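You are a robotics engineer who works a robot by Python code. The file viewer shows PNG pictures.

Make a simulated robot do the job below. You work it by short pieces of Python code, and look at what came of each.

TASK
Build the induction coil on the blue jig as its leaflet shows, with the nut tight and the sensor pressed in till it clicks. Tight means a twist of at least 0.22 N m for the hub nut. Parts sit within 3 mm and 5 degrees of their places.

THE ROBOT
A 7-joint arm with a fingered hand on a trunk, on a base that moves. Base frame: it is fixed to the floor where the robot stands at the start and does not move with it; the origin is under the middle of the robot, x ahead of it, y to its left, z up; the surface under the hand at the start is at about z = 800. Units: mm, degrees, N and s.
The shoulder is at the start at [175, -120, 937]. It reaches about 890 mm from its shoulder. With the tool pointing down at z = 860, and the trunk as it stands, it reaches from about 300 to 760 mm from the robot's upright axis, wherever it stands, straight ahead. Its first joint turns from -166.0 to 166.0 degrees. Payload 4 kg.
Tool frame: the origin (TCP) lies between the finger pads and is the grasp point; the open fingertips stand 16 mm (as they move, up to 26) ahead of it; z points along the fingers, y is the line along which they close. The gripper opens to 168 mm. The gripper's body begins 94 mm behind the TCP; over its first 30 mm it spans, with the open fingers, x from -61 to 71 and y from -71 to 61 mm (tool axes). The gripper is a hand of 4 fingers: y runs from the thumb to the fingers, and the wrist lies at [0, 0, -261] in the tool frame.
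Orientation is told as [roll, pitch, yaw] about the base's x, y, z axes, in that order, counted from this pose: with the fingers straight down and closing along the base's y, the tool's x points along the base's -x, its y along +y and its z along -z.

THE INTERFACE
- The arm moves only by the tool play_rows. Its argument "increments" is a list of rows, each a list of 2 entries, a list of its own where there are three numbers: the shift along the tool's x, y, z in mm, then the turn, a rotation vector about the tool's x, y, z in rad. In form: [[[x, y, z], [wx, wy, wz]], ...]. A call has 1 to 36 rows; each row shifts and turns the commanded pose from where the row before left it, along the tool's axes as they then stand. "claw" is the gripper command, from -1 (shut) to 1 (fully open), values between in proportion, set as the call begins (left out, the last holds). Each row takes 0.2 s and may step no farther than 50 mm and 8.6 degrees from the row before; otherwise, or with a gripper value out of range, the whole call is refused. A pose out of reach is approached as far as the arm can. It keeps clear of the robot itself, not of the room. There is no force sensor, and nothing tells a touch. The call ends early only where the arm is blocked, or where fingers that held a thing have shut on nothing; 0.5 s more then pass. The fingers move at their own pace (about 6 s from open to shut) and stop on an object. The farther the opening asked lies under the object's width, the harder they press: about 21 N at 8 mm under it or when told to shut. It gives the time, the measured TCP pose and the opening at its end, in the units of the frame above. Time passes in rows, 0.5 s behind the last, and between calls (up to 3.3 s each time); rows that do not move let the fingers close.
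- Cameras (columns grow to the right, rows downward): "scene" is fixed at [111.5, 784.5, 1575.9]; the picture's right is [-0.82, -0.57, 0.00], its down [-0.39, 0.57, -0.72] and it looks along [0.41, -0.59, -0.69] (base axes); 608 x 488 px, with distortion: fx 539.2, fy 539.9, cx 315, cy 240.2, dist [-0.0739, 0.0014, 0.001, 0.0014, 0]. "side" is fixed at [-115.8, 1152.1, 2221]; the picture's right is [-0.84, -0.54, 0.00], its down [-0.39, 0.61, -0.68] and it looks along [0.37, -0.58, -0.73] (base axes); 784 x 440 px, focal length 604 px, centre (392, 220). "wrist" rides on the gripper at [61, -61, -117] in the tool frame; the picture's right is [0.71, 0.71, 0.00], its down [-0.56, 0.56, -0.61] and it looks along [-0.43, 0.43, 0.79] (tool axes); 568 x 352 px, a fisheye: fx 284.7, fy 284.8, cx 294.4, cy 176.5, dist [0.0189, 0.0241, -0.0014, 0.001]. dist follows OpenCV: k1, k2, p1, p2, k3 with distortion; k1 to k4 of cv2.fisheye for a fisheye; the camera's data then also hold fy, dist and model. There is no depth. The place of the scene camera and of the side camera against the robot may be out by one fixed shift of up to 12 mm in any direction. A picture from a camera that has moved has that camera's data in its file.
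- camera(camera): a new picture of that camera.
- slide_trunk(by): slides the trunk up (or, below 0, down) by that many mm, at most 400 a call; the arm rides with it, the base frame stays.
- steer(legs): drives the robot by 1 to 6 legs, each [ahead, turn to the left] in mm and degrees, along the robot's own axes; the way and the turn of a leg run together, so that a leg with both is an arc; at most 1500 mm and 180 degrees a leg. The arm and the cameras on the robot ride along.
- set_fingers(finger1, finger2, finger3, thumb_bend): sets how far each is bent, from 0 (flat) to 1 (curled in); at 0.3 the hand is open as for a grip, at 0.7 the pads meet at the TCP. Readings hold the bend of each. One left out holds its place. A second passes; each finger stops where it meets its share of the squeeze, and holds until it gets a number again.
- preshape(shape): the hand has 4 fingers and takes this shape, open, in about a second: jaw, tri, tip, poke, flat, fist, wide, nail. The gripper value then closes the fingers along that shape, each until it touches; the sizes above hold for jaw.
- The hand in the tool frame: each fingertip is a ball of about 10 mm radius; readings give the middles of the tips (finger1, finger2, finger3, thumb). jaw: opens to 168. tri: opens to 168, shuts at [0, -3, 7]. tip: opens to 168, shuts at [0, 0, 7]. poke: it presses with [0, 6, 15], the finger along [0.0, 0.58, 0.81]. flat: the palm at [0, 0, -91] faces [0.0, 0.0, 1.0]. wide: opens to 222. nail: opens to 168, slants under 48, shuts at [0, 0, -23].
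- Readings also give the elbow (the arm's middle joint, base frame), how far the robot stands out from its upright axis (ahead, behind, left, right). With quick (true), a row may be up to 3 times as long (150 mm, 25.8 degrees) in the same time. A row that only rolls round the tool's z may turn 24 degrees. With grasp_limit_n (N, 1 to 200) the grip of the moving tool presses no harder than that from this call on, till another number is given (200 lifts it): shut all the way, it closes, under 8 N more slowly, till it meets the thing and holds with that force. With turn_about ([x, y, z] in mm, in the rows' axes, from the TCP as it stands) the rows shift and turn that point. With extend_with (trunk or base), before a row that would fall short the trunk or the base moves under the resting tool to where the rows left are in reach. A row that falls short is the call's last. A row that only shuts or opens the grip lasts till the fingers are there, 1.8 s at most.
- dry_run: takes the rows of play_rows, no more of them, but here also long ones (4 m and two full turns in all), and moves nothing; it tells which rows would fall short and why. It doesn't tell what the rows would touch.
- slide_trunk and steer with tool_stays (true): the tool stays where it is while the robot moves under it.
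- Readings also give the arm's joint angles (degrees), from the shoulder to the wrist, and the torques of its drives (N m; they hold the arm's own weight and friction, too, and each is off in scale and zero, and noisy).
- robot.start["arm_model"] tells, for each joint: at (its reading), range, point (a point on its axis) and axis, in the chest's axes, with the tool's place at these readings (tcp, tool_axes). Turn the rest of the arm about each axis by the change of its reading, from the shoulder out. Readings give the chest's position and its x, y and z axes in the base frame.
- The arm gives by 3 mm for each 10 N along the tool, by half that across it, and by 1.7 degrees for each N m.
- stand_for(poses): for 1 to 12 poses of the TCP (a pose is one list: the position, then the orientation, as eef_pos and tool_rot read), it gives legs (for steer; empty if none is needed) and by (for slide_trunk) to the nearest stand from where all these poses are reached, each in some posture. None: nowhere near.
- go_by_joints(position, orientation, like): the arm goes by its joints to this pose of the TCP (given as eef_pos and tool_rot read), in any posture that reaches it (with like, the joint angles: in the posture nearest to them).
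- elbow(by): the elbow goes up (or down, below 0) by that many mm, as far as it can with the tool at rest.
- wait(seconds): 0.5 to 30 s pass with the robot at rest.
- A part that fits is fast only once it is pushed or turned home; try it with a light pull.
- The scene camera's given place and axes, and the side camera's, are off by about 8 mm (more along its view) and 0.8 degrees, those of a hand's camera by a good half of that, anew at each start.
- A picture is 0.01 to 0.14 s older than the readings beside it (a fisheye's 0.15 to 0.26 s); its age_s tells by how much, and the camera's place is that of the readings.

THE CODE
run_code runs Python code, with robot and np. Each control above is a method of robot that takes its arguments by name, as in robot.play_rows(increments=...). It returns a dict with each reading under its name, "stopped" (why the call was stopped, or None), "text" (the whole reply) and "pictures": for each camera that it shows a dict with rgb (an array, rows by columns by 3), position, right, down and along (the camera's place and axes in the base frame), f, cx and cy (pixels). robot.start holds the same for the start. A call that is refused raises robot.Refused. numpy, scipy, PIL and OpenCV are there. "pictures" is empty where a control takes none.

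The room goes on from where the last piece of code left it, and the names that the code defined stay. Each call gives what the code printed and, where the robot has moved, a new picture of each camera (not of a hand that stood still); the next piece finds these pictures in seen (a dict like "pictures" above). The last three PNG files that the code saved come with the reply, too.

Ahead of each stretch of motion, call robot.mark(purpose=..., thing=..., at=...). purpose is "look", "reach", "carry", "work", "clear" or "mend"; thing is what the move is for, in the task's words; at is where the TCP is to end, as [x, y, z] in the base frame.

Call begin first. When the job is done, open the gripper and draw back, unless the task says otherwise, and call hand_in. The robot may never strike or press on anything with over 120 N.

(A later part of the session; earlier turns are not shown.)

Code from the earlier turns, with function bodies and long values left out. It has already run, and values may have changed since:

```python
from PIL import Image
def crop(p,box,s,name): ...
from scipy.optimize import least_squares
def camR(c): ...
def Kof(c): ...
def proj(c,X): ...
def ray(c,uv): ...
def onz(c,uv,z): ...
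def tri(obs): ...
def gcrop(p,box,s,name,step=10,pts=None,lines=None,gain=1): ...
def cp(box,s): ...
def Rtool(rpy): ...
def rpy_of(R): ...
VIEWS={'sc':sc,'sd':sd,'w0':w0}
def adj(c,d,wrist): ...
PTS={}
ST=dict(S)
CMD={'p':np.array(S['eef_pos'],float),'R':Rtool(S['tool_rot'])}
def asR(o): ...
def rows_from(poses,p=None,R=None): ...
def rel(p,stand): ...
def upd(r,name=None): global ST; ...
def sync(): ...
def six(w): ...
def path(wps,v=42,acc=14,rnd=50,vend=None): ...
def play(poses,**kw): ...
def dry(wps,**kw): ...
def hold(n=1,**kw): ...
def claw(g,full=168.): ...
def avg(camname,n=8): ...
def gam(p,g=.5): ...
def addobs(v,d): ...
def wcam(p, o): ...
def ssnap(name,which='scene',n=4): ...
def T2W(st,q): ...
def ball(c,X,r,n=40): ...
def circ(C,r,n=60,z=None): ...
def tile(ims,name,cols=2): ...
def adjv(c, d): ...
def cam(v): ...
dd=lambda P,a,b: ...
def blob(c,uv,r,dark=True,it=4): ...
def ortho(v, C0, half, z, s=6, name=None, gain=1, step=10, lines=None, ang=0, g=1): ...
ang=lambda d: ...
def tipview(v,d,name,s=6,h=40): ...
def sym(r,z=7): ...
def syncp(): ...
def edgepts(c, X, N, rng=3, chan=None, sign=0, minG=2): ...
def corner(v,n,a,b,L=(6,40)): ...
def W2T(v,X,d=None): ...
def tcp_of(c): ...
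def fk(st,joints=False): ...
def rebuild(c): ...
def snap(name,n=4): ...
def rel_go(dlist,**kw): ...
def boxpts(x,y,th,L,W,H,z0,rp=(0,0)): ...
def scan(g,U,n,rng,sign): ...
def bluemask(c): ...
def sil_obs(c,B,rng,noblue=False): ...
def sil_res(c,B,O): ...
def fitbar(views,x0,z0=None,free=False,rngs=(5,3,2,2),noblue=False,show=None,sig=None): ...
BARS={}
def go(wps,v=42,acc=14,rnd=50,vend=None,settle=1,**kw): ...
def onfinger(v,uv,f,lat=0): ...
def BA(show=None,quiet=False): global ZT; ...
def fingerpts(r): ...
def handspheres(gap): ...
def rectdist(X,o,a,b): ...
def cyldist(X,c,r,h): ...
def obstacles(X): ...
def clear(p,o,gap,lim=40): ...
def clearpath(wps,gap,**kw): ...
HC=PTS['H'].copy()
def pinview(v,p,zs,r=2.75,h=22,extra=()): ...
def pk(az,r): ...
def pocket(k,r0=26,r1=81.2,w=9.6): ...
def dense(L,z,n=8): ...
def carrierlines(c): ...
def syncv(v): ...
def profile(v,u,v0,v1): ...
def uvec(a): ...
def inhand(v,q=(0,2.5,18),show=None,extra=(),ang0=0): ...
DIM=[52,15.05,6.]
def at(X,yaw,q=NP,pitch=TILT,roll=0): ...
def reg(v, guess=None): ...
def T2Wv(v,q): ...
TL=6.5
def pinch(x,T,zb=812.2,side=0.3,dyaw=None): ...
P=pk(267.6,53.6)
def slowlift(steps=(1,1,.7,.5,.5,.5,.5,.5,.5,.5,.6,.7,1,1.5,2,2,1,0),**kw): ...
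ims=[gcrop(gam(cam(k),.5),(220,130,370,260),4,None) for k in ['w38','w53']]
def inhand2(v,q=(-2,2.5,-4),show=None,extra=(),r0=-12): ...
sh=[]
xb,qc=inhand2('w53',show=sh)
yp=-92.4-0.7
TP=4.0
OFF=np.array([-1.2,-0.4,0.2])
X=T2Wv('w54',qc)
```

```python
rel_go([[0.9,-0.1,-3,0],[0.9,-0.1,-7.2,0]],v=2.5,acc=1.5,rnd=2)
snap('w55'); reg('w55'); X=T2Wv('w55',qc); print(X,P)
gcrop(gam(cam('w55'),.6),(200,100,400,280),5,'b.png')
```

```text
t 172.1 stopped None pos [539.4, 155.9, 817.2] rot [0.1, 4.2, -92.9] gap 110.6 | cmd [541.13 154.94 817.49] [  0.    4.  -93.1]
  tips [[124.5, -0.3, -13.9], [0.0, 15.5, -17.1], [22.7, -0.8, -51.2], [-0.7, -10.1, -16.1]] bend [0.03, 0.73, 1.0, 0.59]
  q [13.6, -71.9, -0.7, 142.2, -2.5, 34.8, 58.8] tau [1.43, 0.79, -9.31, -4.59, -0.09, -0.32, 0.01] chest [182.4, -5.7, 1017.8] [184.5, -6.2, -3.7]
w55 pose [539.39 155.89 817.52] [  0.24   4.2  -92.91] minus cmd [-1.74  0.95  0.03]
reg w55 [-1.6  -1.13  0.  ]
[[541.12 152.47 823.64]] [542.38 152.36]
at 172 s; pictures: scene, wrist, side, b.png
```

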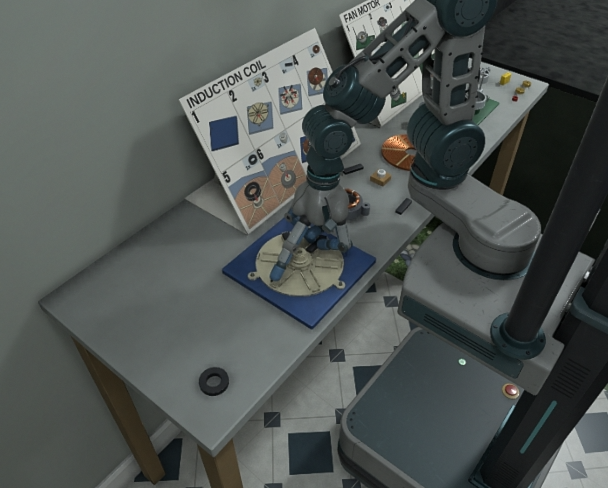

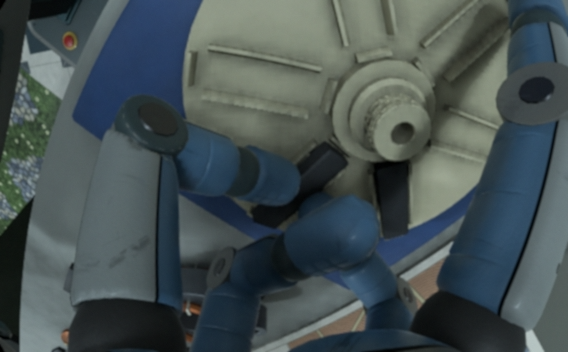

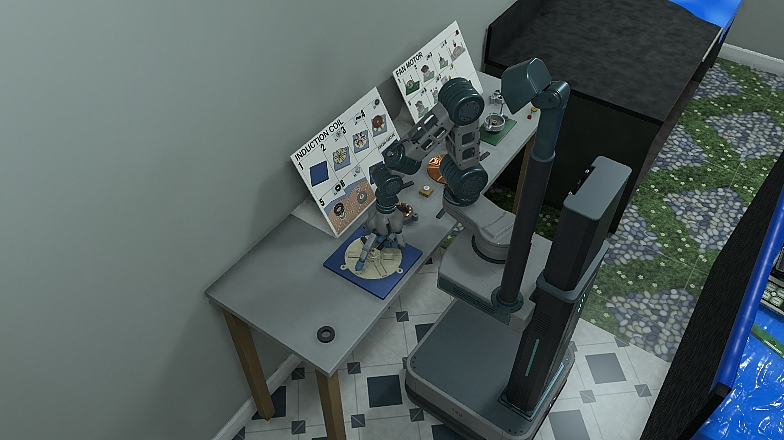

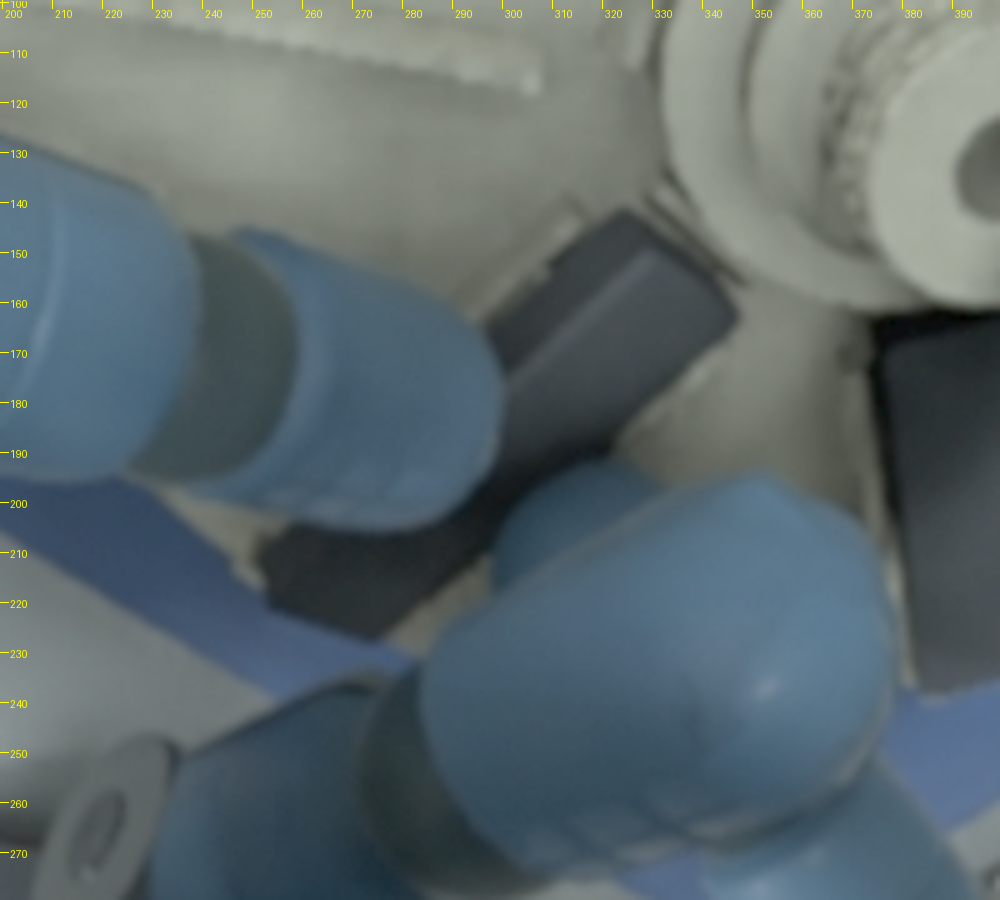

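```python
rel_go([[0.7,0,-0.3,0]],v=2,acc=2,settle=0,grasp_limit_n=1)
robot.mark(purpose='clear',thing='ferrite bar',at=[float(CMD['p'][0]),float(CMD['p'][1]),885.])
upd(robot.set_fingers(finger2=0.45,thumb_bend=0.45))
snap('w56'); gcrop(gam(cam('w56'),.6),(200,100,400,280),5,'b.png')
```

```text
t 172.6 stopped None pos [540.4, 155.9, 817.8] rot [0.2, 4.2, -92.8] gap 110.6 | cmd [541.83 154.94 817.19] [  0.    4.  -93.1]
  tips [[124.5, -0.3, -13.9], [0.2, 14.8, -16.2], [22.7, -0.8, -51.2], [-0.7, -10.1, -16.1]] bend [0.03, 0.73, 1.0, 0.6]
  q [13.7, -71.8, -0.6, 142.2, -2.5, 34.6, 58.7] tau [1.85, 0.84, -7.89, -4.27, -0.03, -0.12, -0.03] chest [182.3, -5.6, 1017.8] [184.5, -6.2, -3.7]
t 173.5 stopped None pos [541.0, 154.3, 817.2] rot [0.2, 4.2, -92.9] gap 110.7 | cmd [541.83 154.94 817.19] [  0.    4.  -93.1]
  tips [[124.5, -0.3, -13.9], [0.5, 15.6, -16.2], [22.7, -0.8, -51.2], [0.2, -11.0, -15.7]] bend [0.03, 0.73, 1.0, 0.59]
  q [13.8, -71.7, -0.6, 142.2, -2.5, 34.7, 58.6] tau [1.06, -0.01, -8.22, -3.95, -0.3, 0.1, 0.02] chest [182.5, -5.7, 1017.8] [184.6, -6.2, -3.7]
w56 pose [540.89 154.87 817.62] [  0.31   4.16 -92.98] minus cmd [-0.94 -0.07  0.43]
at 174 s; pictures: scene, wrist, side, b.png
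```

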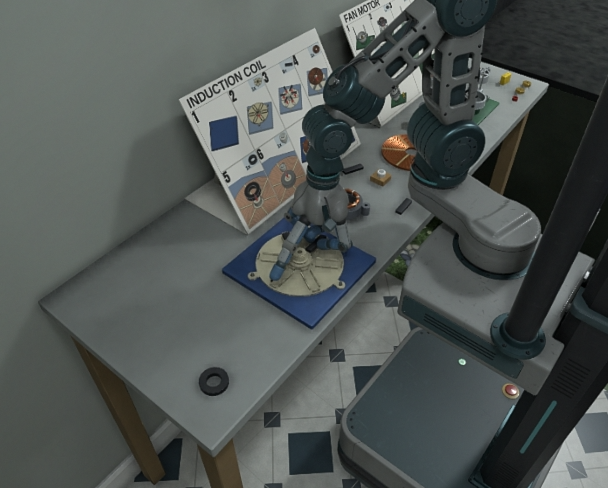

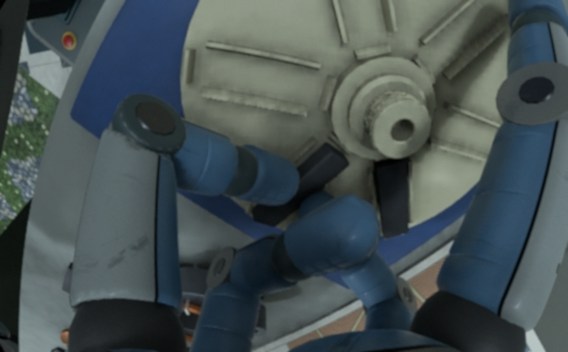

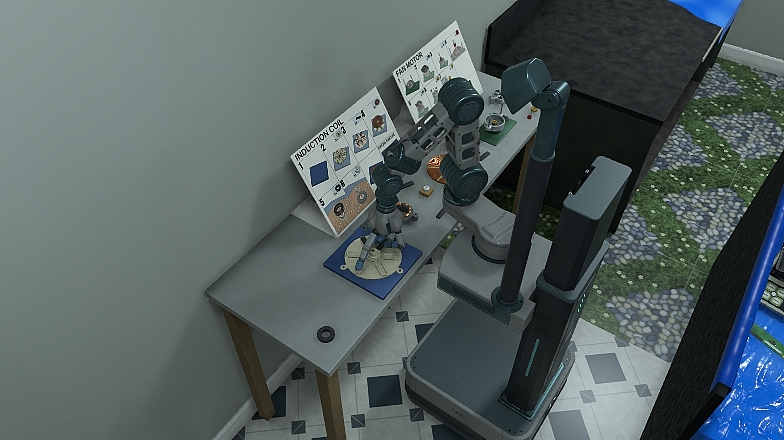

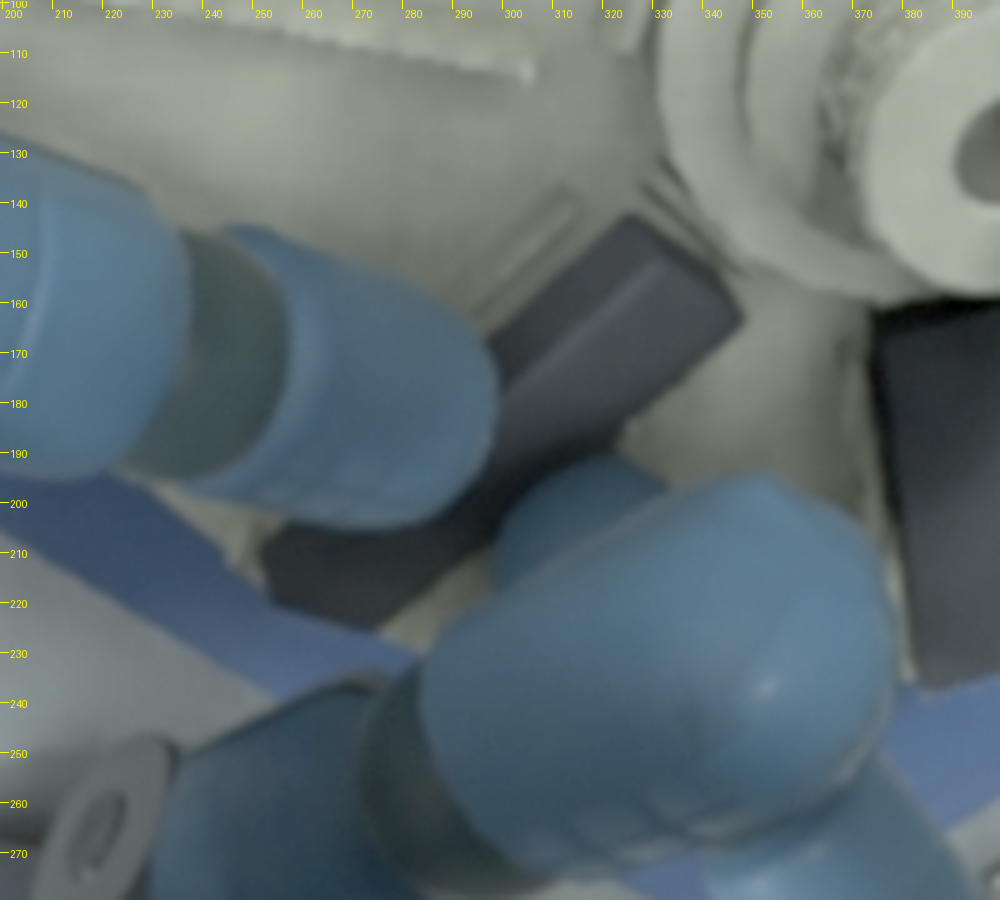

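```python
upd(robot.wait(seconds=0.6))
snap('w57'); gcrop(gam(cam('w57'),.6),(200,100,400,280),5,'b.png')
```

```text
t 174.1 stopped None pos [541.0, 154.3, 817.3] rot [0.2, 4.2, -92.9] gap 110.7 | cmd [541.83 154.94 817.19] [  0.    4.  -93.1]
  tips [[124.5, -0.3, -13.9], [0.5, 15.6, -16.2], [22.7, -0.8, -51.2], [0.2, -11.0, -15.7]] bend [0.03, 0.73, 1.0, 0.59]
  q [13.8, -71.7, -0.6, 142.2, -2.5, 34.7, 58.6] tau [1.24, 0.24, -8.23, -4.22, -0.26, 0.12, 0.04] chest [182.4, -5.7, 1017.8] [184.5, -6.2, -3.7]
w57 pose [540.89 154.81 817.68] [  0.31   4.16 -92.98] minus cmd [-0.94 -0.13  0.49]
at 174 s; pictures: scene, wrist, side, b.png
```

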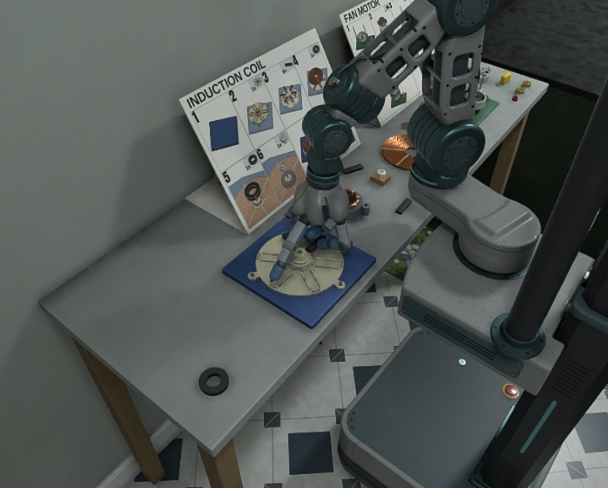

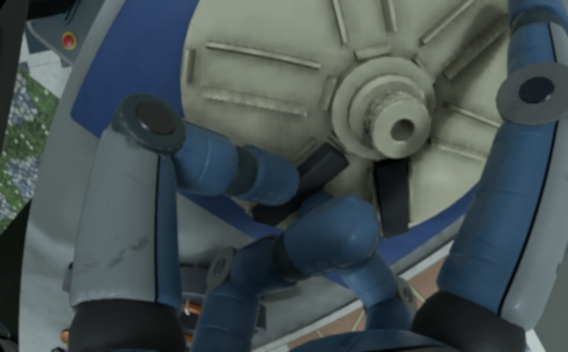

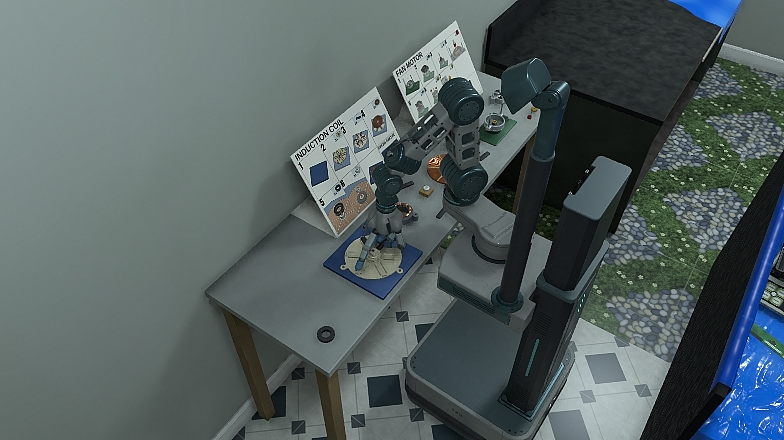

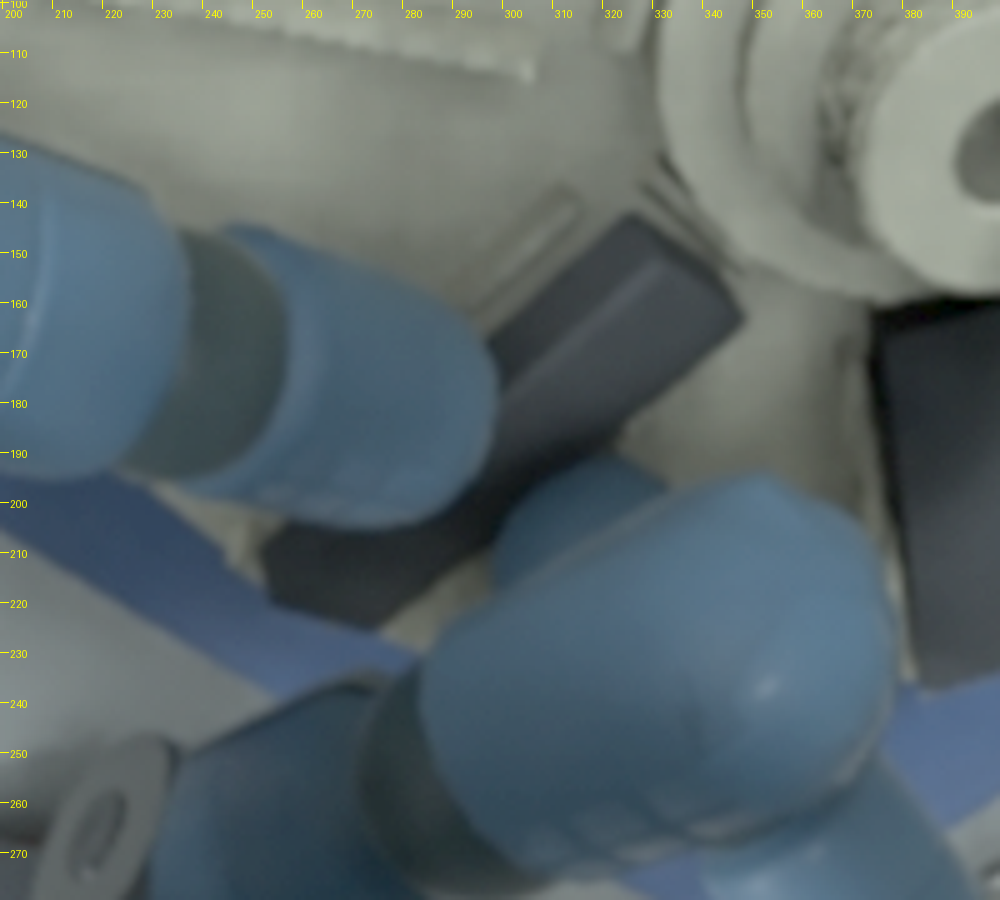

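```python
slowlift((0.3,0.5),grasp_limit_n=6)
upd(robot.set_fingers(finger2=0.45,thumb_bend=0.45))
snap('w58'); gcrop(gam(cam('w58'),.6),(200,100,400,280),5,'b.png')
```

```text
t 175.0 stopped None pos [540.9, 155.1, 820.2] rot [0.2, 4.2, -93.0] gap 110.7 | cmd [541.83 154.94 817.99] [  0.    4.  -93.1]
  tips [[124.5, -0.3, -13.9], [0.4, 21.5, -12.9], [22.7, -0.8, -51.2], [0.5, -13.3, -15.7]] bend [0.03, 0.7, 1.0, 0.58]
  q [18.4, -77.2, 1.7, 138.9, -2.5, 35.7, 59.5] tau [1.06, 0.04, -7.19, -3.69, -0.77, 0.09, -0.01] chest [183.9, -6.5, 1016.4] [184.6, -6.2, -3.7]
t 176.3 stopped None pos [540.2, 155.8, 819.7] rot [0.2, 4.3, -93.0] gap 112.0 | cmd [541.83 154.94 817.99] [  0.    4.  -93.1]
  tips [[124.5, -0.3, -13.9], [0.6, 28.0, -9.5], [22.7, -0.8, -51.2], [0.3, -20.9, -8.8]] bend [0.03, 0.64, 1.0, 0.55]
  q [18.4, -77.3, 1.5, 138.9, -2.5, 35.8, 59.6] tau [1.49, 0.54, -6.94, -3.55, -0.45, 0.11, 0.0] chest [183.7, -6.4, 1016.4] [184.5, -6.2, -3.7]
w58 pose [540.72 155.71 820.57] [  0.3    4.25 -93.  ] minus cmd [-1.11  0.77  2.58]
at 176 s; pictures: scene, wrist, side, b.png
```

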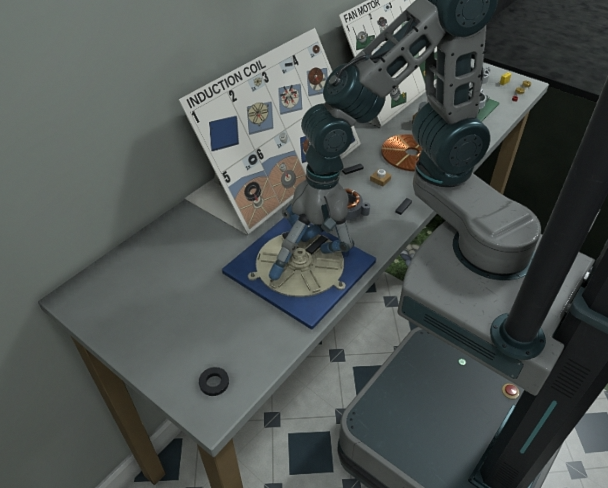

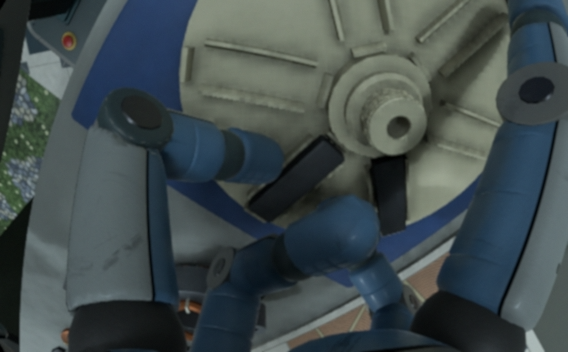

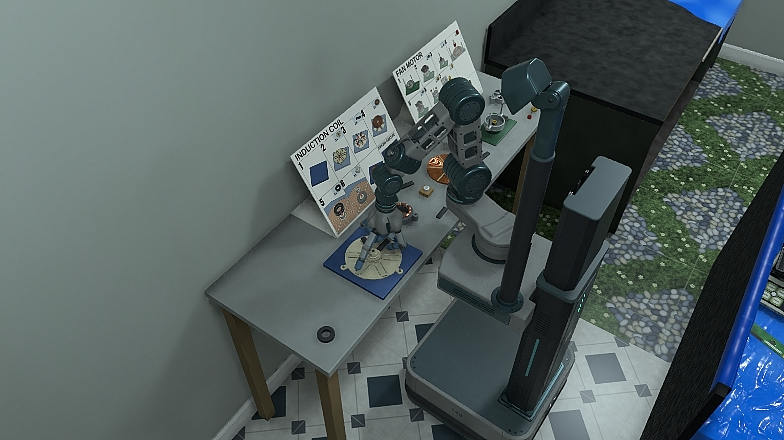

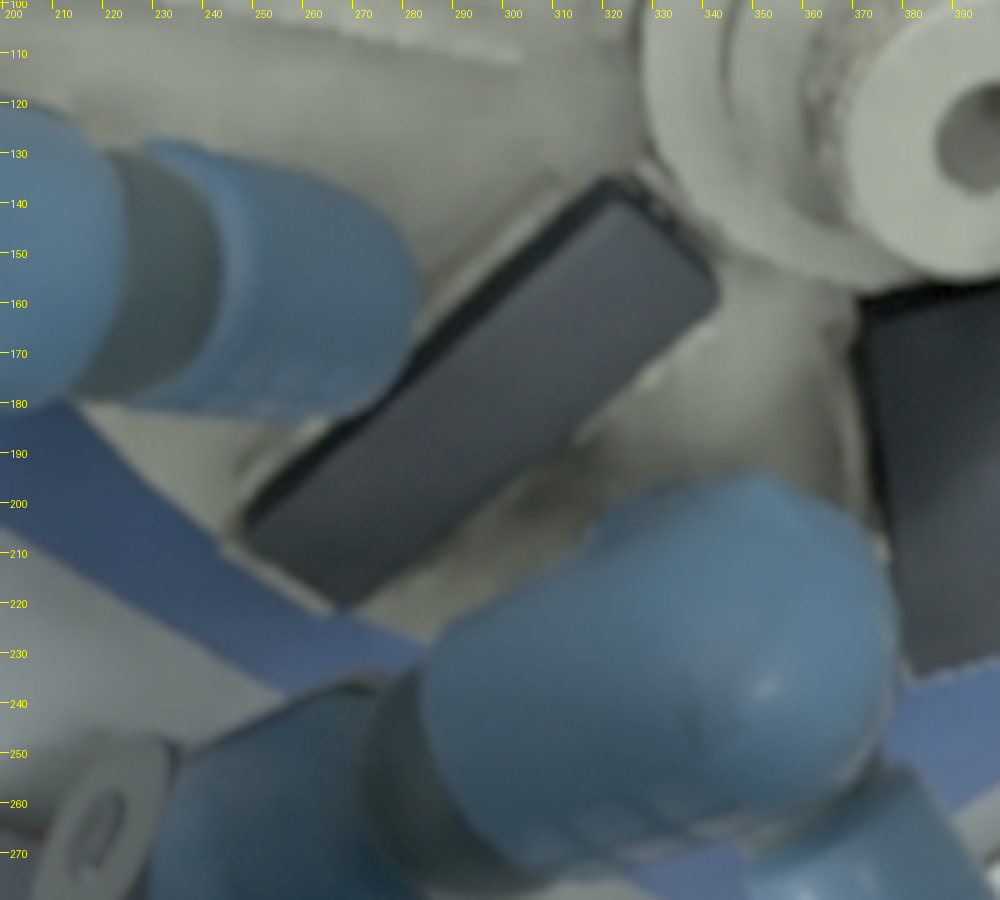

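```python
reg('w58'); sh=[]; xx=fitbar(['w58'],[*P,87.6],z0=817,noblue=True,show=sh)
def onplane(v,uv,axis,val):
    c=cam(v); o=W2T(v,c['position']); d=W2T(v,np.array(c['position'])+ray(c,uv)[0])-o
    return o+d*(val-o[axis])/d[axis]
print('f3 pip',onplane('w51',(220,267),1,-11),onplane('w58',(220,267),1,-11),'dip',onplane('w58',(284,258),1,0))
print('thumb pip',onplane('w51',(108,100),0,12),onplane('w58',(143,112),0,12),'f1 pip',onplane('w58',(536,90),1,-11))
print(fingerpts(10),fingerpts(94))
print({k:np.round(v,1) for k,v in PTS.items()})
for j in robot.start['arm_model']['joints'] if isinstance(robot.start['arm_model'],dict) and 'joints' in robot.start['arm_model'] else []: print(j)
ssnap('sc58'); ssnap('sd58','side')
u=proj(cam('sc58'),CMD['p']+[0,0,120])[0].astype(int); gcrop(gam(cam('sc58'),.7),(u[0]-70,u[1]-90,u[0]+70,u[1]+80),6,'a.png')
```

```text
reg w58 [-0.25 -1.02  0.  ]
['w58'] [543.25 153.03  87.71  52.07  15.7    6.02 817.    -0.     0.  ] n [132] med 0.19871898133908542
f3 pip [-33.48 -11.   -42.47] [-33.48 -11.   -42.47] dip [ -5.91   0.   -45.72]
thumb pip [ 12.   -75.83 -51.12] [ 12.   -67.18 -46.39] f1 pip [ 86.33 -11.   -60.27]
(array([ 47, -98]), array([ 48.5, -42. ]), array([ 25. , -11.3]), array([10. ,  6.5])) (array([ 47, -98]), array([ 76.5, -52. ]), array([ 89. , -11.3]), array([94. ,  6.5]))
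{'LTL': array([ 833.1,  192.5, 1066.4]), 'LTR': array([ 820.3, -234.6, 1062.9]), 'LBR': array([ 666.1, -222.3,  806.1]), 'LBL': array([684.5, 196.7, 804.1]), 'FA_BR': array([ 675.6, -208.6,  819.6]), 'FA_BL': array([ 679.7, -118.1,  820.3]), 'FA_TR': array([ 722.2, -210.4,  901.6]), 'FA_C': array([ 701.3, -164.5,  860.9]), 'J1': array([650.3,  97.2, 810.7]), 'J2': array([430.4, 108.2, 810.7]), 'J3': array([438.4, 316.8, 810.7]), 'J4': array([658.6, 307.3, 810.7]), 'b1': array([843.7, 275.2, 803.7]), 'b2': array([726.2, 249.9, 804.2]), 'b3': array([ 627.9, -122.4,  803.6]), 'b4': array([464.7, -72.8, 803. ]), 'b5': array([ 472.9, -395.8,  804. ]), 'coil': array([ 545.3, -268.5,  805.6]), 'sens': array([ 555.2, -129. ,  823.8]), 'st1': array([610.1,  26.1, 829. ]), 'st2': array([519.6,   1.2, 830.1]), 'FTL': array([ 814.1, -328.2, 1065.2]), 'FBL': array([ 664.2, -321.7,  806.4]), 'p1': array([588.9, 121.5, 824.3]), 'p2': array([447.8, 211.1, 824.3]), 'p3': array([596. , 288.5, 824.2]), 'e1': array([821.2, 459.4, 803.5]), 'e2': array([667.4, 394. , 803.5]), 'e3': array([687.7, 559.9, 803.5]), 'hub': array([725.4, 471.1, 830.1]), 'nut': array([507.6, 495.3, 805.7]), 'h2': array([576.4, 116.9, 831.8]), 'h3': array([449.6, 225.8, 830.1]), 'h1': array([607.2, 281.2, 831.5]), 'hh': array([544.1, 208. , 857.8]), 'H': array([544.6, 205.9, 843.7])}
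at 176 s; pictures: a.png
```

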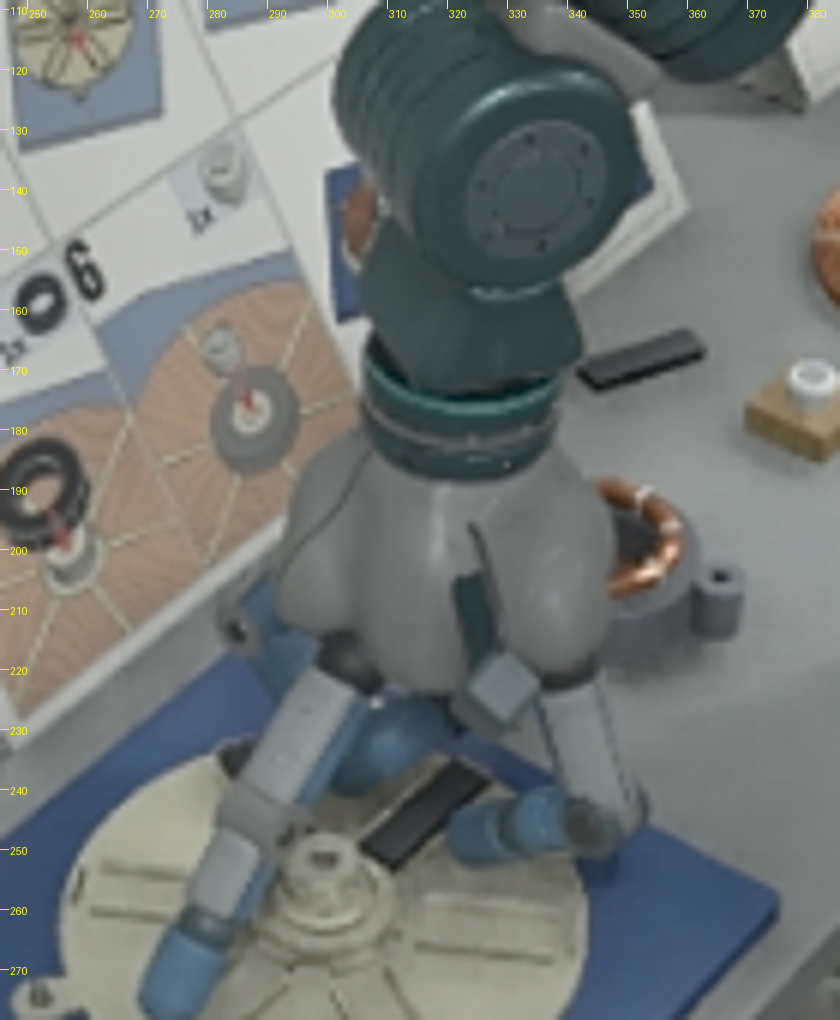

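```python
FP={'nail':((76,-51),(42,-34),(20.5,-23.2)),'out':((86.3,-60),(111,-32),(126.6,-14.6)),'curl':((33.5,-42.5),(-3,-43),(-23,-52.5))}
def fp(s):
    if isinstance(s,str): return [np.array(q,float) for q in FP[s]]
    if s<=94: return list(fingerpts(s)[1:])
    t=(s-94)/32.6; return [a*(1-t)+b*t for a,b in zip(fp(94),fp('out'))]
def hs(fs):
    Sx=[]
    for f in range(4):
        a=np.radians(90*f); e=np.array([np.cos(a),np.sin(a),0]); n=np.array([-e[1],e[0],0]); k,d,t=fp(fs[f]); b=np.array([47.,-98])
        P3=lambda q:e*q[0]+[0,0,q[1]]
        for p,q,rad,m in ((b,k,12,7),(k,d,11.5,5),(d,t,10,4)):
            for s in np.linspace(0,1,m): Sx.append([*P3(p+(q-p)*s),rad,f])
        for l in (-3,3): Sx.append([*(P3(k)+l*n),12,f])
        for q,rad in (((44,-110),17),((38,-128),20),((25,-145),22)): Sx.append([*P3(q),rad,4])
        for q,rad in (((32,-112),22),((25,-135),22)): Sx.append([*((e+n)/2**.5*q[0]+[0,0,q[1]]),rad,4])
    for z in (-165,-190,-215): Sx.append([0,0,z,36,5])
    Sx.append([0,0,-261,60,6]); Sx.append([62,-62,-122,19,7]); Sx.append([45,-45,-130,10,7])
    return np.array(Sx)
PIN=hs(['out','nail','curl','nail'])
def obst(X):
    o=obstacles(X); o['hub']=cyldist(X,HC[:2],12,44); return o
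def clr(w,S=PIN,lim=25):
    w=six(w); X=w[:3]+S[:,:3]@Rtool(w[3:]).T; out={}
    for k,d in obst(X).items():
        d=d-S[:,3]; i=d.argmin()
        if d[i]<lim: out[k]=(round(float(d[i]),1),int(S[i,4]),int(S[i,2]))
    return out
def clrpath(wps,S=PIN,**kw):
    best={}
    for p,o in path(wps,**{**kw,'v':10}):
        for k,v in clr([*p,*o],S).items():
            if k not in best or v[0]<best[k][0]: best[k]=v+(p.round().tolist(),)
    return best
for k in (4,5,3):
    bb=BARS[k]
    for y_ in (bb[2],bb[2]-180):
        for rl in ((0,) if k!=3 else (0,10,-10,20,-20)):
            w=at([*bb[:2],812],y_,pitch=5,roll=rl); print(k,round(y_),rl,clr(w))
for az in (27.6,87.6,147.6,207.6):
    for y_ in (az,az-180): print(az,y_,clr(at([*pk(az,53.6),823.5],y_,qc,3)))
for k,y_ in ((4,-90),(5,-101.6),(5,78.4)):
    w=at([*BARS[k][:2],812],y_,pitch=5); print(k,robot.stand_for(poses=[[float(v) for v in w]])['text'][:300])
    dry([[540,150,900,0,4,-93],[*w[:2],890,*w[3:]],w])
```

```text
4 90 0 {}
4 -90 0 {'sensor': (23.4, 1, -51)}
5 78 0 {'rotor': (2.8, 3, -51), 'fan': (1.1, 7, -122)}
5 -102 0 {'rotor': (3.3, 1, -51)}
3 63 0 {'board': (-11.4, 3, -58), 'sensor': (6.8, 1, -38)}
3 63 10 {'board': (-11.4, 3, -66), 'sensor': (11.9, 1, -34)}
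3 63 -10 {'board': (-9.4, 3, -51), 'sensor': (2.0, 1, -42)}
3 63 20 {'board': (-11.0, 3, -82), 'sensor': (18.0, 1, -34)}
3 63 -20 {'board': (2.3, 3, -51), 'sensor': (0.2, 1, -42)}
3 -117 0 {'board': (-11.1, 1, -51), 'sensor': (4.8, 3, -38)}
3 -117 10 {'board': (-9.2, 0, -20), 'sensor': (0.6, 3, -42)}
3 -117 -10 {'board': (-11.3, 1, -42), 'sensor': (9.8, 3, -34)}
3 -117 20 {'board': (-9.6, 0, -20), 'sensor': (0.5, 3, -42)}
3 -117 -20 {'board': (-10.9, 1, -38), 'sensor': (15.5, 3, -34)}
27.6 27.6 {'hub': (23.3, 2, -52)}
27.6 -152.4 {'hub': (4.1, 2, -42)}
87.6 87.6 {'hub': (23.3, 2, -52)}
87.6 -92.4 {'hub': (4.1, 2, -42)}
147.6 147.6 {'hub': (23.3, 2, -52)}
147.6 -32.400000000000006 {'hub': (4.1, 2, -42)}
207.6 207.6 {'hub': (23.3, 2, -52)}
207.6 27.599999999999994 {'hub': (4.1, 2, -42)}
4 legs: []
by: -100.0
13 every row is in reach
fingertips at the last pose, as now bent (base frame): [[463.0, 53.0, 813.0], [491.0, -71.0, 797.0], [463.0, -52.0, 842.0], [442.0, -71.0, 797.0]]
5 legs: []
by: 0.0
21 every row is in reach
fingertips at the last pose, as now bent (base frame): [[495.0, -272.0, 813.0], [497.0, -399.0, 797.0], [473.0, -375.0, 842.0], [449.0, -389.0, 797.0]]
5 legs: []
by: 0.0
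30 would fall short: row 23, 24, 25, 26 (row 23: joint 7 at its end (1 is at the shoulder); short by 15.0 mm and 4.0 degrees; another posture of the arm reaches the last pose; with extend_with the robot looks for a place from which the rows are in reach)
fingertips at the last pose, as now bent (base frame): [[444.0, -518.0, 813.0], [442.0, -390.0, 797.0], [465.0, -415.0, 842.0], [490.0, -400.0, 798.0]]
at 176 s; pictures: scene, wrist, side
```

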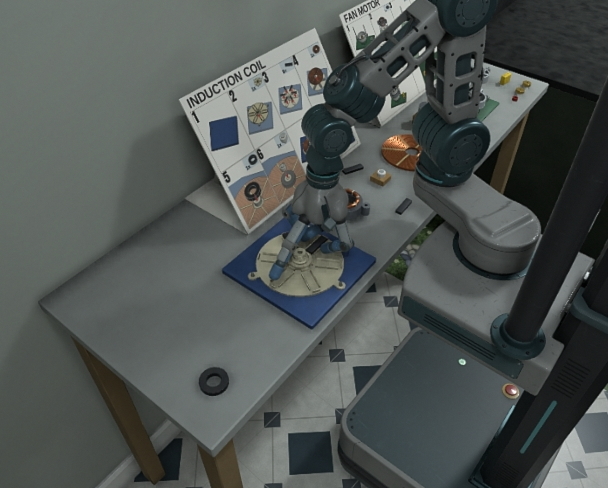

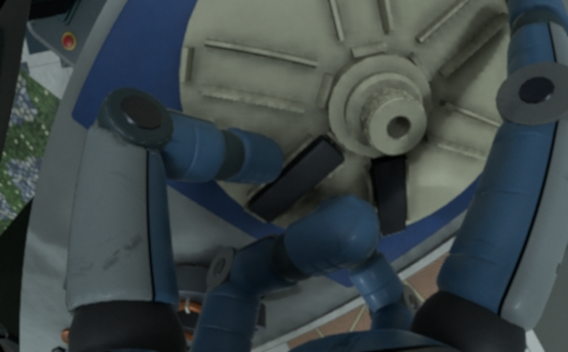

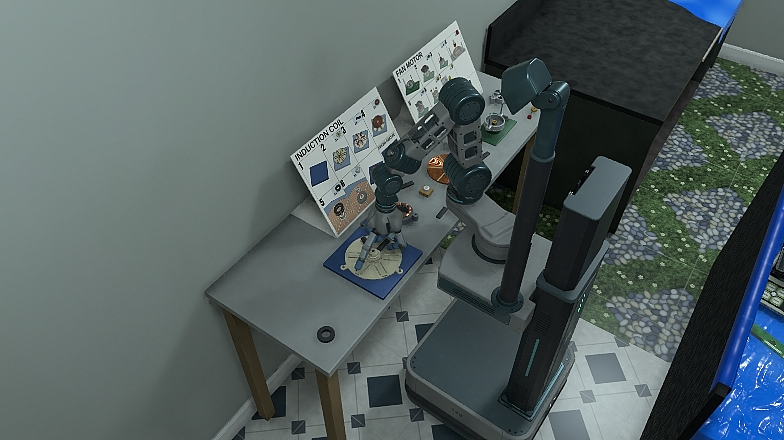

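```python
p=CMD['p'].copy()
robot.mark(purpose='clear',thing='ferrite bar',at=[535.,145.,888.])
go([[p[0],p[1],p[2]+35,0,4,-93],[535,145,888,0,4,-93]],v=22,acc=7,rnd=15,settle=0)
b=BARS[4]; yw=b[2]-180; TL=5.0; yv=Rtool([0,0,yw])[:,1]; OFF=np.array([-1.2,0.3,0.4])
w=at(np.r_[b[:2],821.5]-OFF-yv*1.0,yw,pitch=TL)
robot.mark(purpose='reach',thing='ferrite bar',at=[float(v) for v in w[:3]])
hold(1,claw=claw(22),grasp_limit_n=200)
snap('w59')
upd(robot.set_fingers(finger3=1.0,finger1=0.0))
W=[[470,-50,888,0,TL,yw],at(np.r_[b[:2],875]-OFF-yv*1.0,yw,pitch=TL)]
print(clrpath(W+[w]))
go(W,v=22,acc=6,rnd=30,settle=1)
snap('w60'); ssnap('sc60'); ssnap('sd60','side')
Image.fromarray(gam(cam('w60'),.7)).resize((1136,704),Image.BICUBIC).save('a.png')
```

```text
t 178.2 stopped None pos [534.1, 144.9, 888.1] rot [0.2, 4.3, -92.9] gap 120.6 | cmd [535. 145. 888.] [  0.   4. -93.]
  tips [[124.5, -0.3, -13.9], [-0.5, 41.6, -2.8], [22.7, -0.8, -51.2], [-0.3, -49.8, 1.9]] bend [0.03, 0.56, 1.0, 0.45]
  q [19.6, -78.4, -10.5, 135.1, -3.3, 51.6, 60.5] tau [0.73, 0.52, -7.48, -6.61, -0.13, -0.24, 0.01] chest [183.9, -6.3, 1016.4] [184.5, -6.2, -3.7]
t 178.9 stopped None pos [534.1, 144.9, 887.9] rot [0.1, 4.2, -92.9] gap 33.4 | cmd [535. 145. 888.] [  0.   4. -93.]
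  tips [[123.8, 0.4, -12.6], [-0.2, 26.2, -23.5], [-118.5, 0.1, -8.1], [0.5, -27.3, -23.2]] bend [0.04, 0.69, 0.1, 0.45]
  q [19.6, -78.3, -10.5, 135.1, -3.3, 51.6, 60.5] tau [1.01, 0.4, -7.56, -6.32, -0.07, -0.09, 0.0] chest [183.9, -6.3, 1016.4] [184.5, -6.2, -3.7]
w59 pose [533.55 145.26 888.19] [  0.22   4.18 -92.95] minus cmd [-1.45  0.26  0.19]
t 180.4 stopped None pos [534.1, 144.9, 887.9] rot [0.1, 4.2, -92.9] gap 115.9 | cmd [535. 145. 888.] [  0.   4. -93.]
  tips [[129.2, 1.0, -18.2], [0.0, 18.5, -26.9], [-85.1, 0.5, 9.7], [0.3, -20.3, -25.3]] bend [0.0, 0.75, 0.33, 0.49]
  q [19.6, -78.3, -10.5, 135.1, -3.3, 51.6, 60.5] tau [1.35, 0.26, -7.7, -6.09, -0.11, -0.24, 0.02] chest [183.9, -6.3, 1016.4] [184.5, -6.2, -3.7]
{}
t 184.1 stopped None pos [462.9, -69.7, 851.3] rot [0.3, 5.0, -89.5] gap 115.9 | cmd [464.44 -70.66 851.49] [  0.    5.  -89.8]
  tips [[129.2, 1.0, -18.2], [0.0, 18.5, -26.9], [22.5, -0.5, -25.6], [0.3, -20.3, -25.3]] bend [0.0, 0.75, 0.89, 0.49]
  q [91.7, -112.9, -4.3, 137.8, -6.4, 44.5, 21.7] tau [1.25, 0.44, -9.31, -5.61, -0.22, -0.28, 0.02] chest [183.0, -6.2, 1016.8] [184.5, -6.2, -3.7]
w60 pose [462.86 -70.41 851.61] [  0.39   4.94 -89.66] minus cmd [-1.58  0.26  0.12]
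at 184 s; pictures: scene, wrist, side, a.png
```

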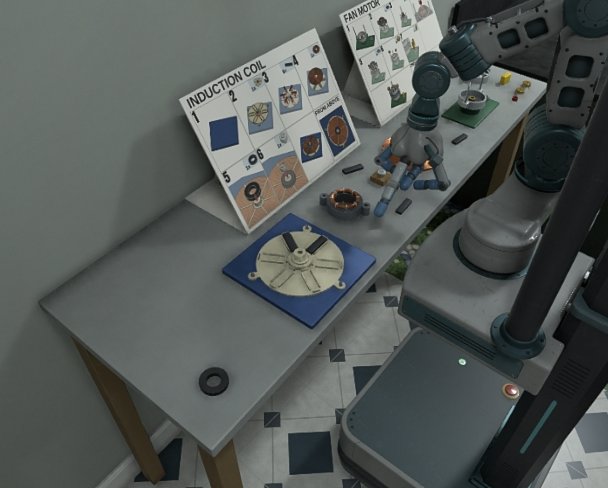

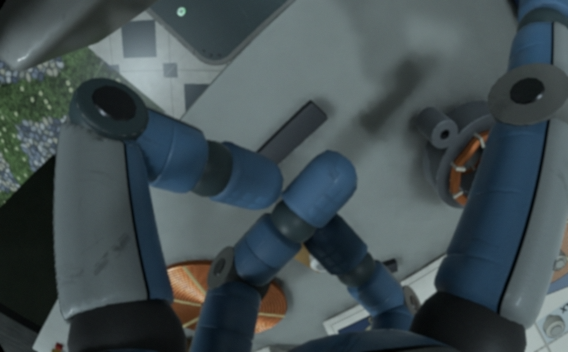

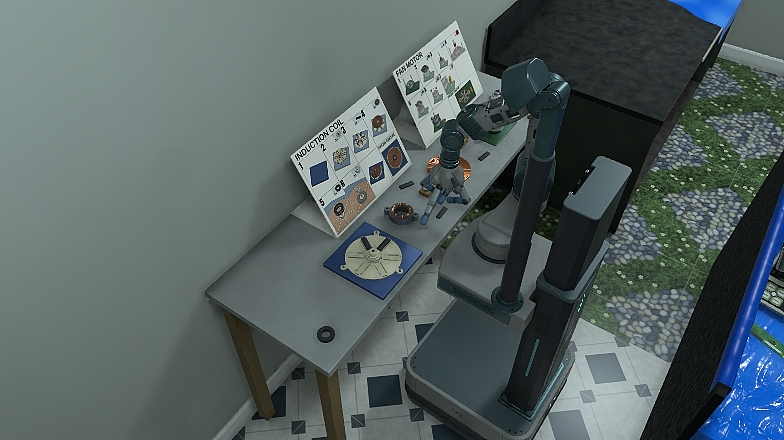

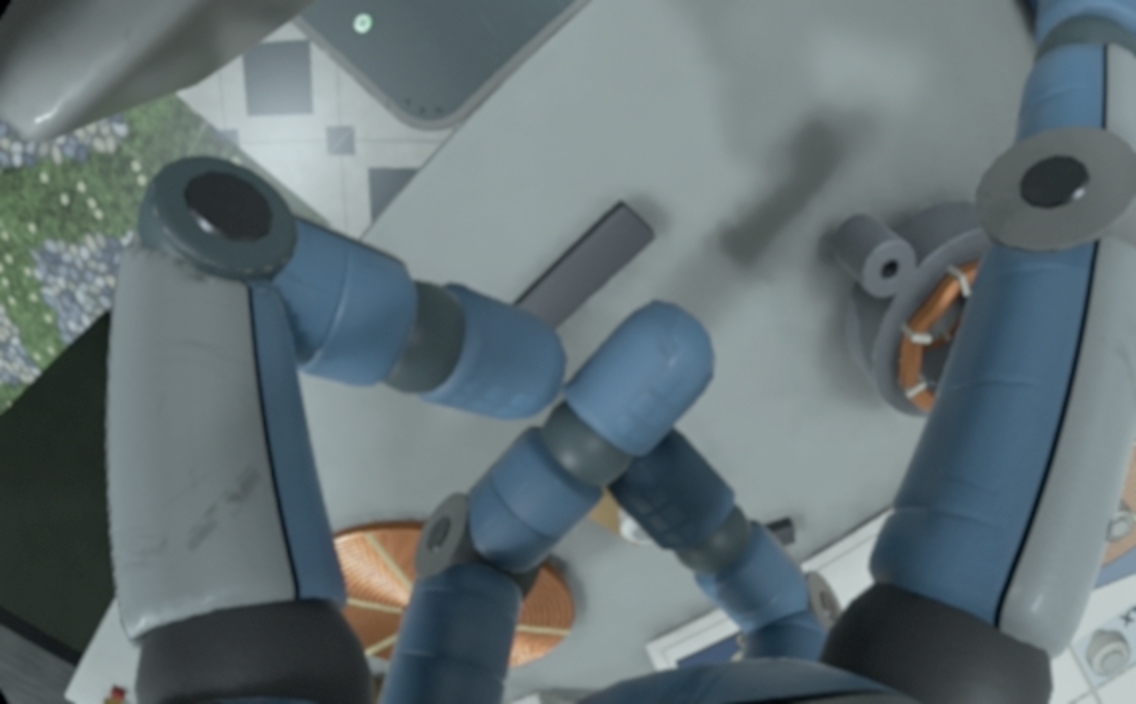

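```python
sh=[]; x=fitbar(['w60'],b,show=sh,noblue=True)
def tipmid(): T=np.array(ST['fingertips']); return (T[1]+T[3])/2*[0,1,1]
RL=-3.5; OFF=np.array([-1.5,0.3,0.2])
w=at(np.r_[x[:2],821]-OFF-yv*1.6,yw,tipmid(),pitch=TL,roll=RL)
go([w],v=13,acc=5,vend=3)
snap('w61'); st=VIEWS['w61']['st']; T=T2W(st,st['fingertips']); print(T,(T[1]+T[3])/2)
x=fitbar(['w61'],x,show=sh,noblue=True); tile(sh,'a.png')
fitbar(['w60','w61','sc60'],x,noblue=True,sig=[100,100,100,.02,.02,.02,5,.02,.02])
```

```text
['w60'] [465.31 -72.58  89.96  52.    14.98   6.   800.77   0.     0.  ] n [111] med 0.09866858660091785
t 186.4 stopped None pos [462.5, -71.8, 793.3] rot [-3.5, 5.0, -89.9] gap 115.9 | cmd [464.51 -70.62 794.79] [ -3.5   5.  -89.8]
  tips [[129.2, 1.0, -18.2], [0.0, 18.5, -26.9], [24.3, -0.1, -51.7], [0.3, -20.3, -25.3]] bend [0.0, 0.75, 1.0, 0.49]
  q [92.7, -112.2, 8.9, 136.9, -7.1, 35.8, 19.5] tau [1.4, -0.09, -11.9, -4.49, -0.21, -0.14, 0.01] chest [182.7, -6.2, 1016.5] [184.5, -6.2, -3.7]
w61 pose [461.89 -71.12 793.63] [ -3.38   5.03 -89.89] minus cmd [-2.62 -0.51 -1.16]
[[463.71  56.   822.99]
 [481.95 -73.34 819.29]
 [464.8  -51.43 847.18]
 [443.12 -73.18 820.01]] [462.54 -73.26 819.65]
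['w61'] [463.55 -73.16  89.68  51.6   14.86   5.98 800.76   0.    -0.  ] n [118] med 0.10236364294625933
['w60', 'w61', 'sc60'] [464.28 -73.63  90.15  52.01  15.05   6.01 799.64   0.     0.  ] n [93, 117, 30] med 0.31183217565070626
at 186 s; pictures: scene, wrist, side, a.png
```

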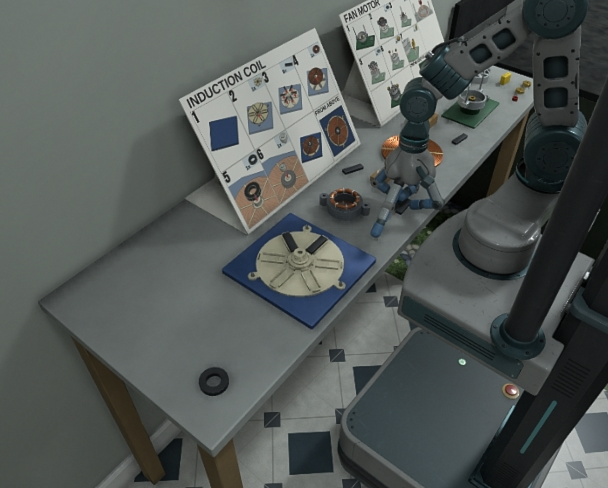

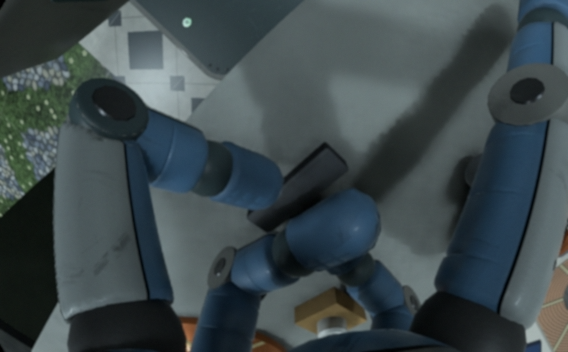

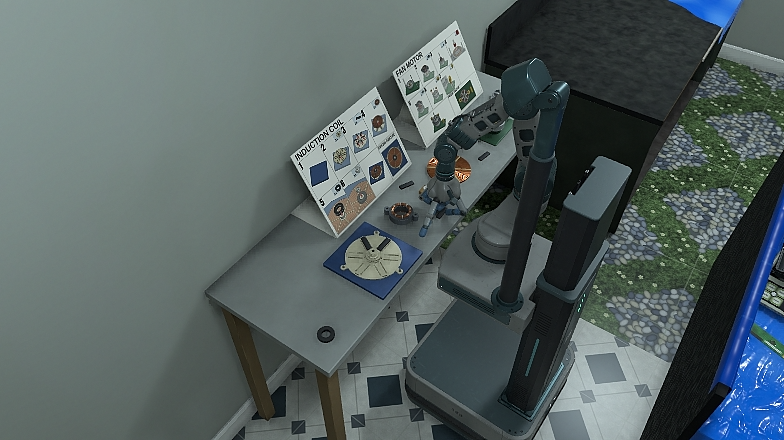

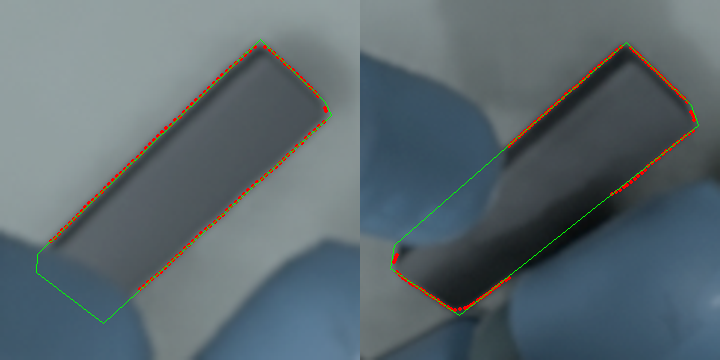

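```python
SGZ=[100,100,100,.02,.02,.02,5,.02,.02]
x=fitbar(['w61'],x,noblue=True,sig=SGZ); xr=fitbar(['w51'],BARS[1],noblue=True,sig=SGZ)
dz=float(np.clip(x[6]-xr[6],-1.2,1.2)); print('dz',dz)
pinch(x,T,zb=813.0+dz,side=-1.6,dyaw=0)
snap('w62')
P=pk(87.6,53.6); robot.mark(purpose='carry',thing='ferrite bar',at=[float(P[0]),float(P[1]),817.])
slowlift(); snap('w63')
sh=[gcrop(gam(cam('w62'),.5),(230,130,355,255),4,None)]; xb,qc=inhand2('w63',q=(-2,2.5,-6),show=sh,r0=-8); tile(sh,'a.png')
```

```text
['w61'] [464.07 -73.62  89.67  52.    15.05   6.   799.72   0.    -0.  ] n [118] med 0.10053415813235565
['w51'] [784.33 276.11  92.56  52.    15.06   6.   800.32  -0.    -0.  ] n [97] med 0.09887282631131807
dz -0.5987749462092324
shift [-0.06 -0.38 -7.25]
dyaw 0
t 187.5 stopped None pos [461.9, -70.7, 788.4] rot [-3.5, 5.0, -89.9] gap 117.5 | cmd [464.45 -70.99 787.54] [ -3.5   5.  -89.8]
  tips [[131.0, -0.8, -20.1], [0.0, 18.5, -26.9], [23.1, 0.0, -51.7], [0.3, -20.3, -25.3]] bend [0.0, 0.75, 1.0, 0.49]
  q [92.4, -112.3, 10.1, 137.3, -6.9, 34.3, 19.6] tau [1.2, 0.06, -11.79, -4.18, -0.25, -0.11, 0.03] chest [182.7, -6.2, 1016.5] [184.5, -6.2, -3.7]
t 188.8 stopped None pos [461.3, -71.5, 789.4] rot [-3.5, 5.0, -89.9] gap 116.3 | cmd [464.45 -70.99 787.54] [ -3.5   5.  -89.8]
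  tips [[131.0, -0.8, -20.1], [0.2, 15.8, -22.9], [23.1, 0.0, -51.7], [0.3, -13.5, -20.2]] bend [0.0, 0.75, 1.0, 0.56]
  q [92.4, -112.2, 9.7, 137.2, -7.0, 34.9, 19.6] tau [0.64, 0.86, -9.65, -4.56, 0.22, -1.14, -0.02] chest [181.3, -6.6, 1017.1] [184.5, -6.2, -3.7]
t 189.3 stopped None pos [461.4, -71.5, 789.6] rot [-3.5, 4.9, -89.9] gap 116.3 | cmd [464.45 -70.99 787.54] [ -3.5   5.  -89.8]
  tips [[131.0, -0.8, -20.1], [0.2, 15.8, -22.9], [23.1, 0.0, -51.7], [0.3, -13.5, -20.2]] bend [0.0, 0.75, 1.0, 0.57]
  q [92.4, -112.3, 9.6, 137.2, -6.9, 35.0, 19.7] tau [0.85, 0.76, -8.82, -4.23, 0.24, -1.33, 0.01] chest [181.3, -6.6, 1016.9] [184.5, -6.2, -3.7]
w62 pose [461.56 -70.68 790.25] [ -3.38   4.86 -89.89] minus cmd [-2.89  0.32  2.71]
t 193.0 stopped None pos [463.0, -71.4, 801.4] rot [-3.4, 5.0, -89.8] gap 116.4 | cmd [464.45 -70.99 802.54] [ -3.5   5.  -89.8]
  tips [[131.0, -0.8, -20.1], [0.3, 14.3, -22.8], [23.1, 0.0, -51.7], [0.2, -14.4, -18.4]] bend [0.0, 0.75, 1.0, 0.57]
  q [92.3, -111.9, 7.3, 136.8, -7.2, 37.6, 19.9] tau [1.1, 0.5, -11.36, -4.99, -0.34, 0.06, 0.01] chest [183.1, -7.2, 1016.4] [184.5, -6.2, -3.7]
w63 pose [462.81 -70.98 801.95] [ -3.34   4.95 -89.92] minus cmd [-1.63  0.01 -0.6 ]
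[464.99 -73.48 -89.74  52.    15.03   6.   809.32  -3.05   0.2 ] centre in tool [ -1.59   1.55 -10.66] dyaw 0.17692229188185138 [123] 0.10238907855864426
at 193 s; pictures: scene, wrist, side, a.png
```

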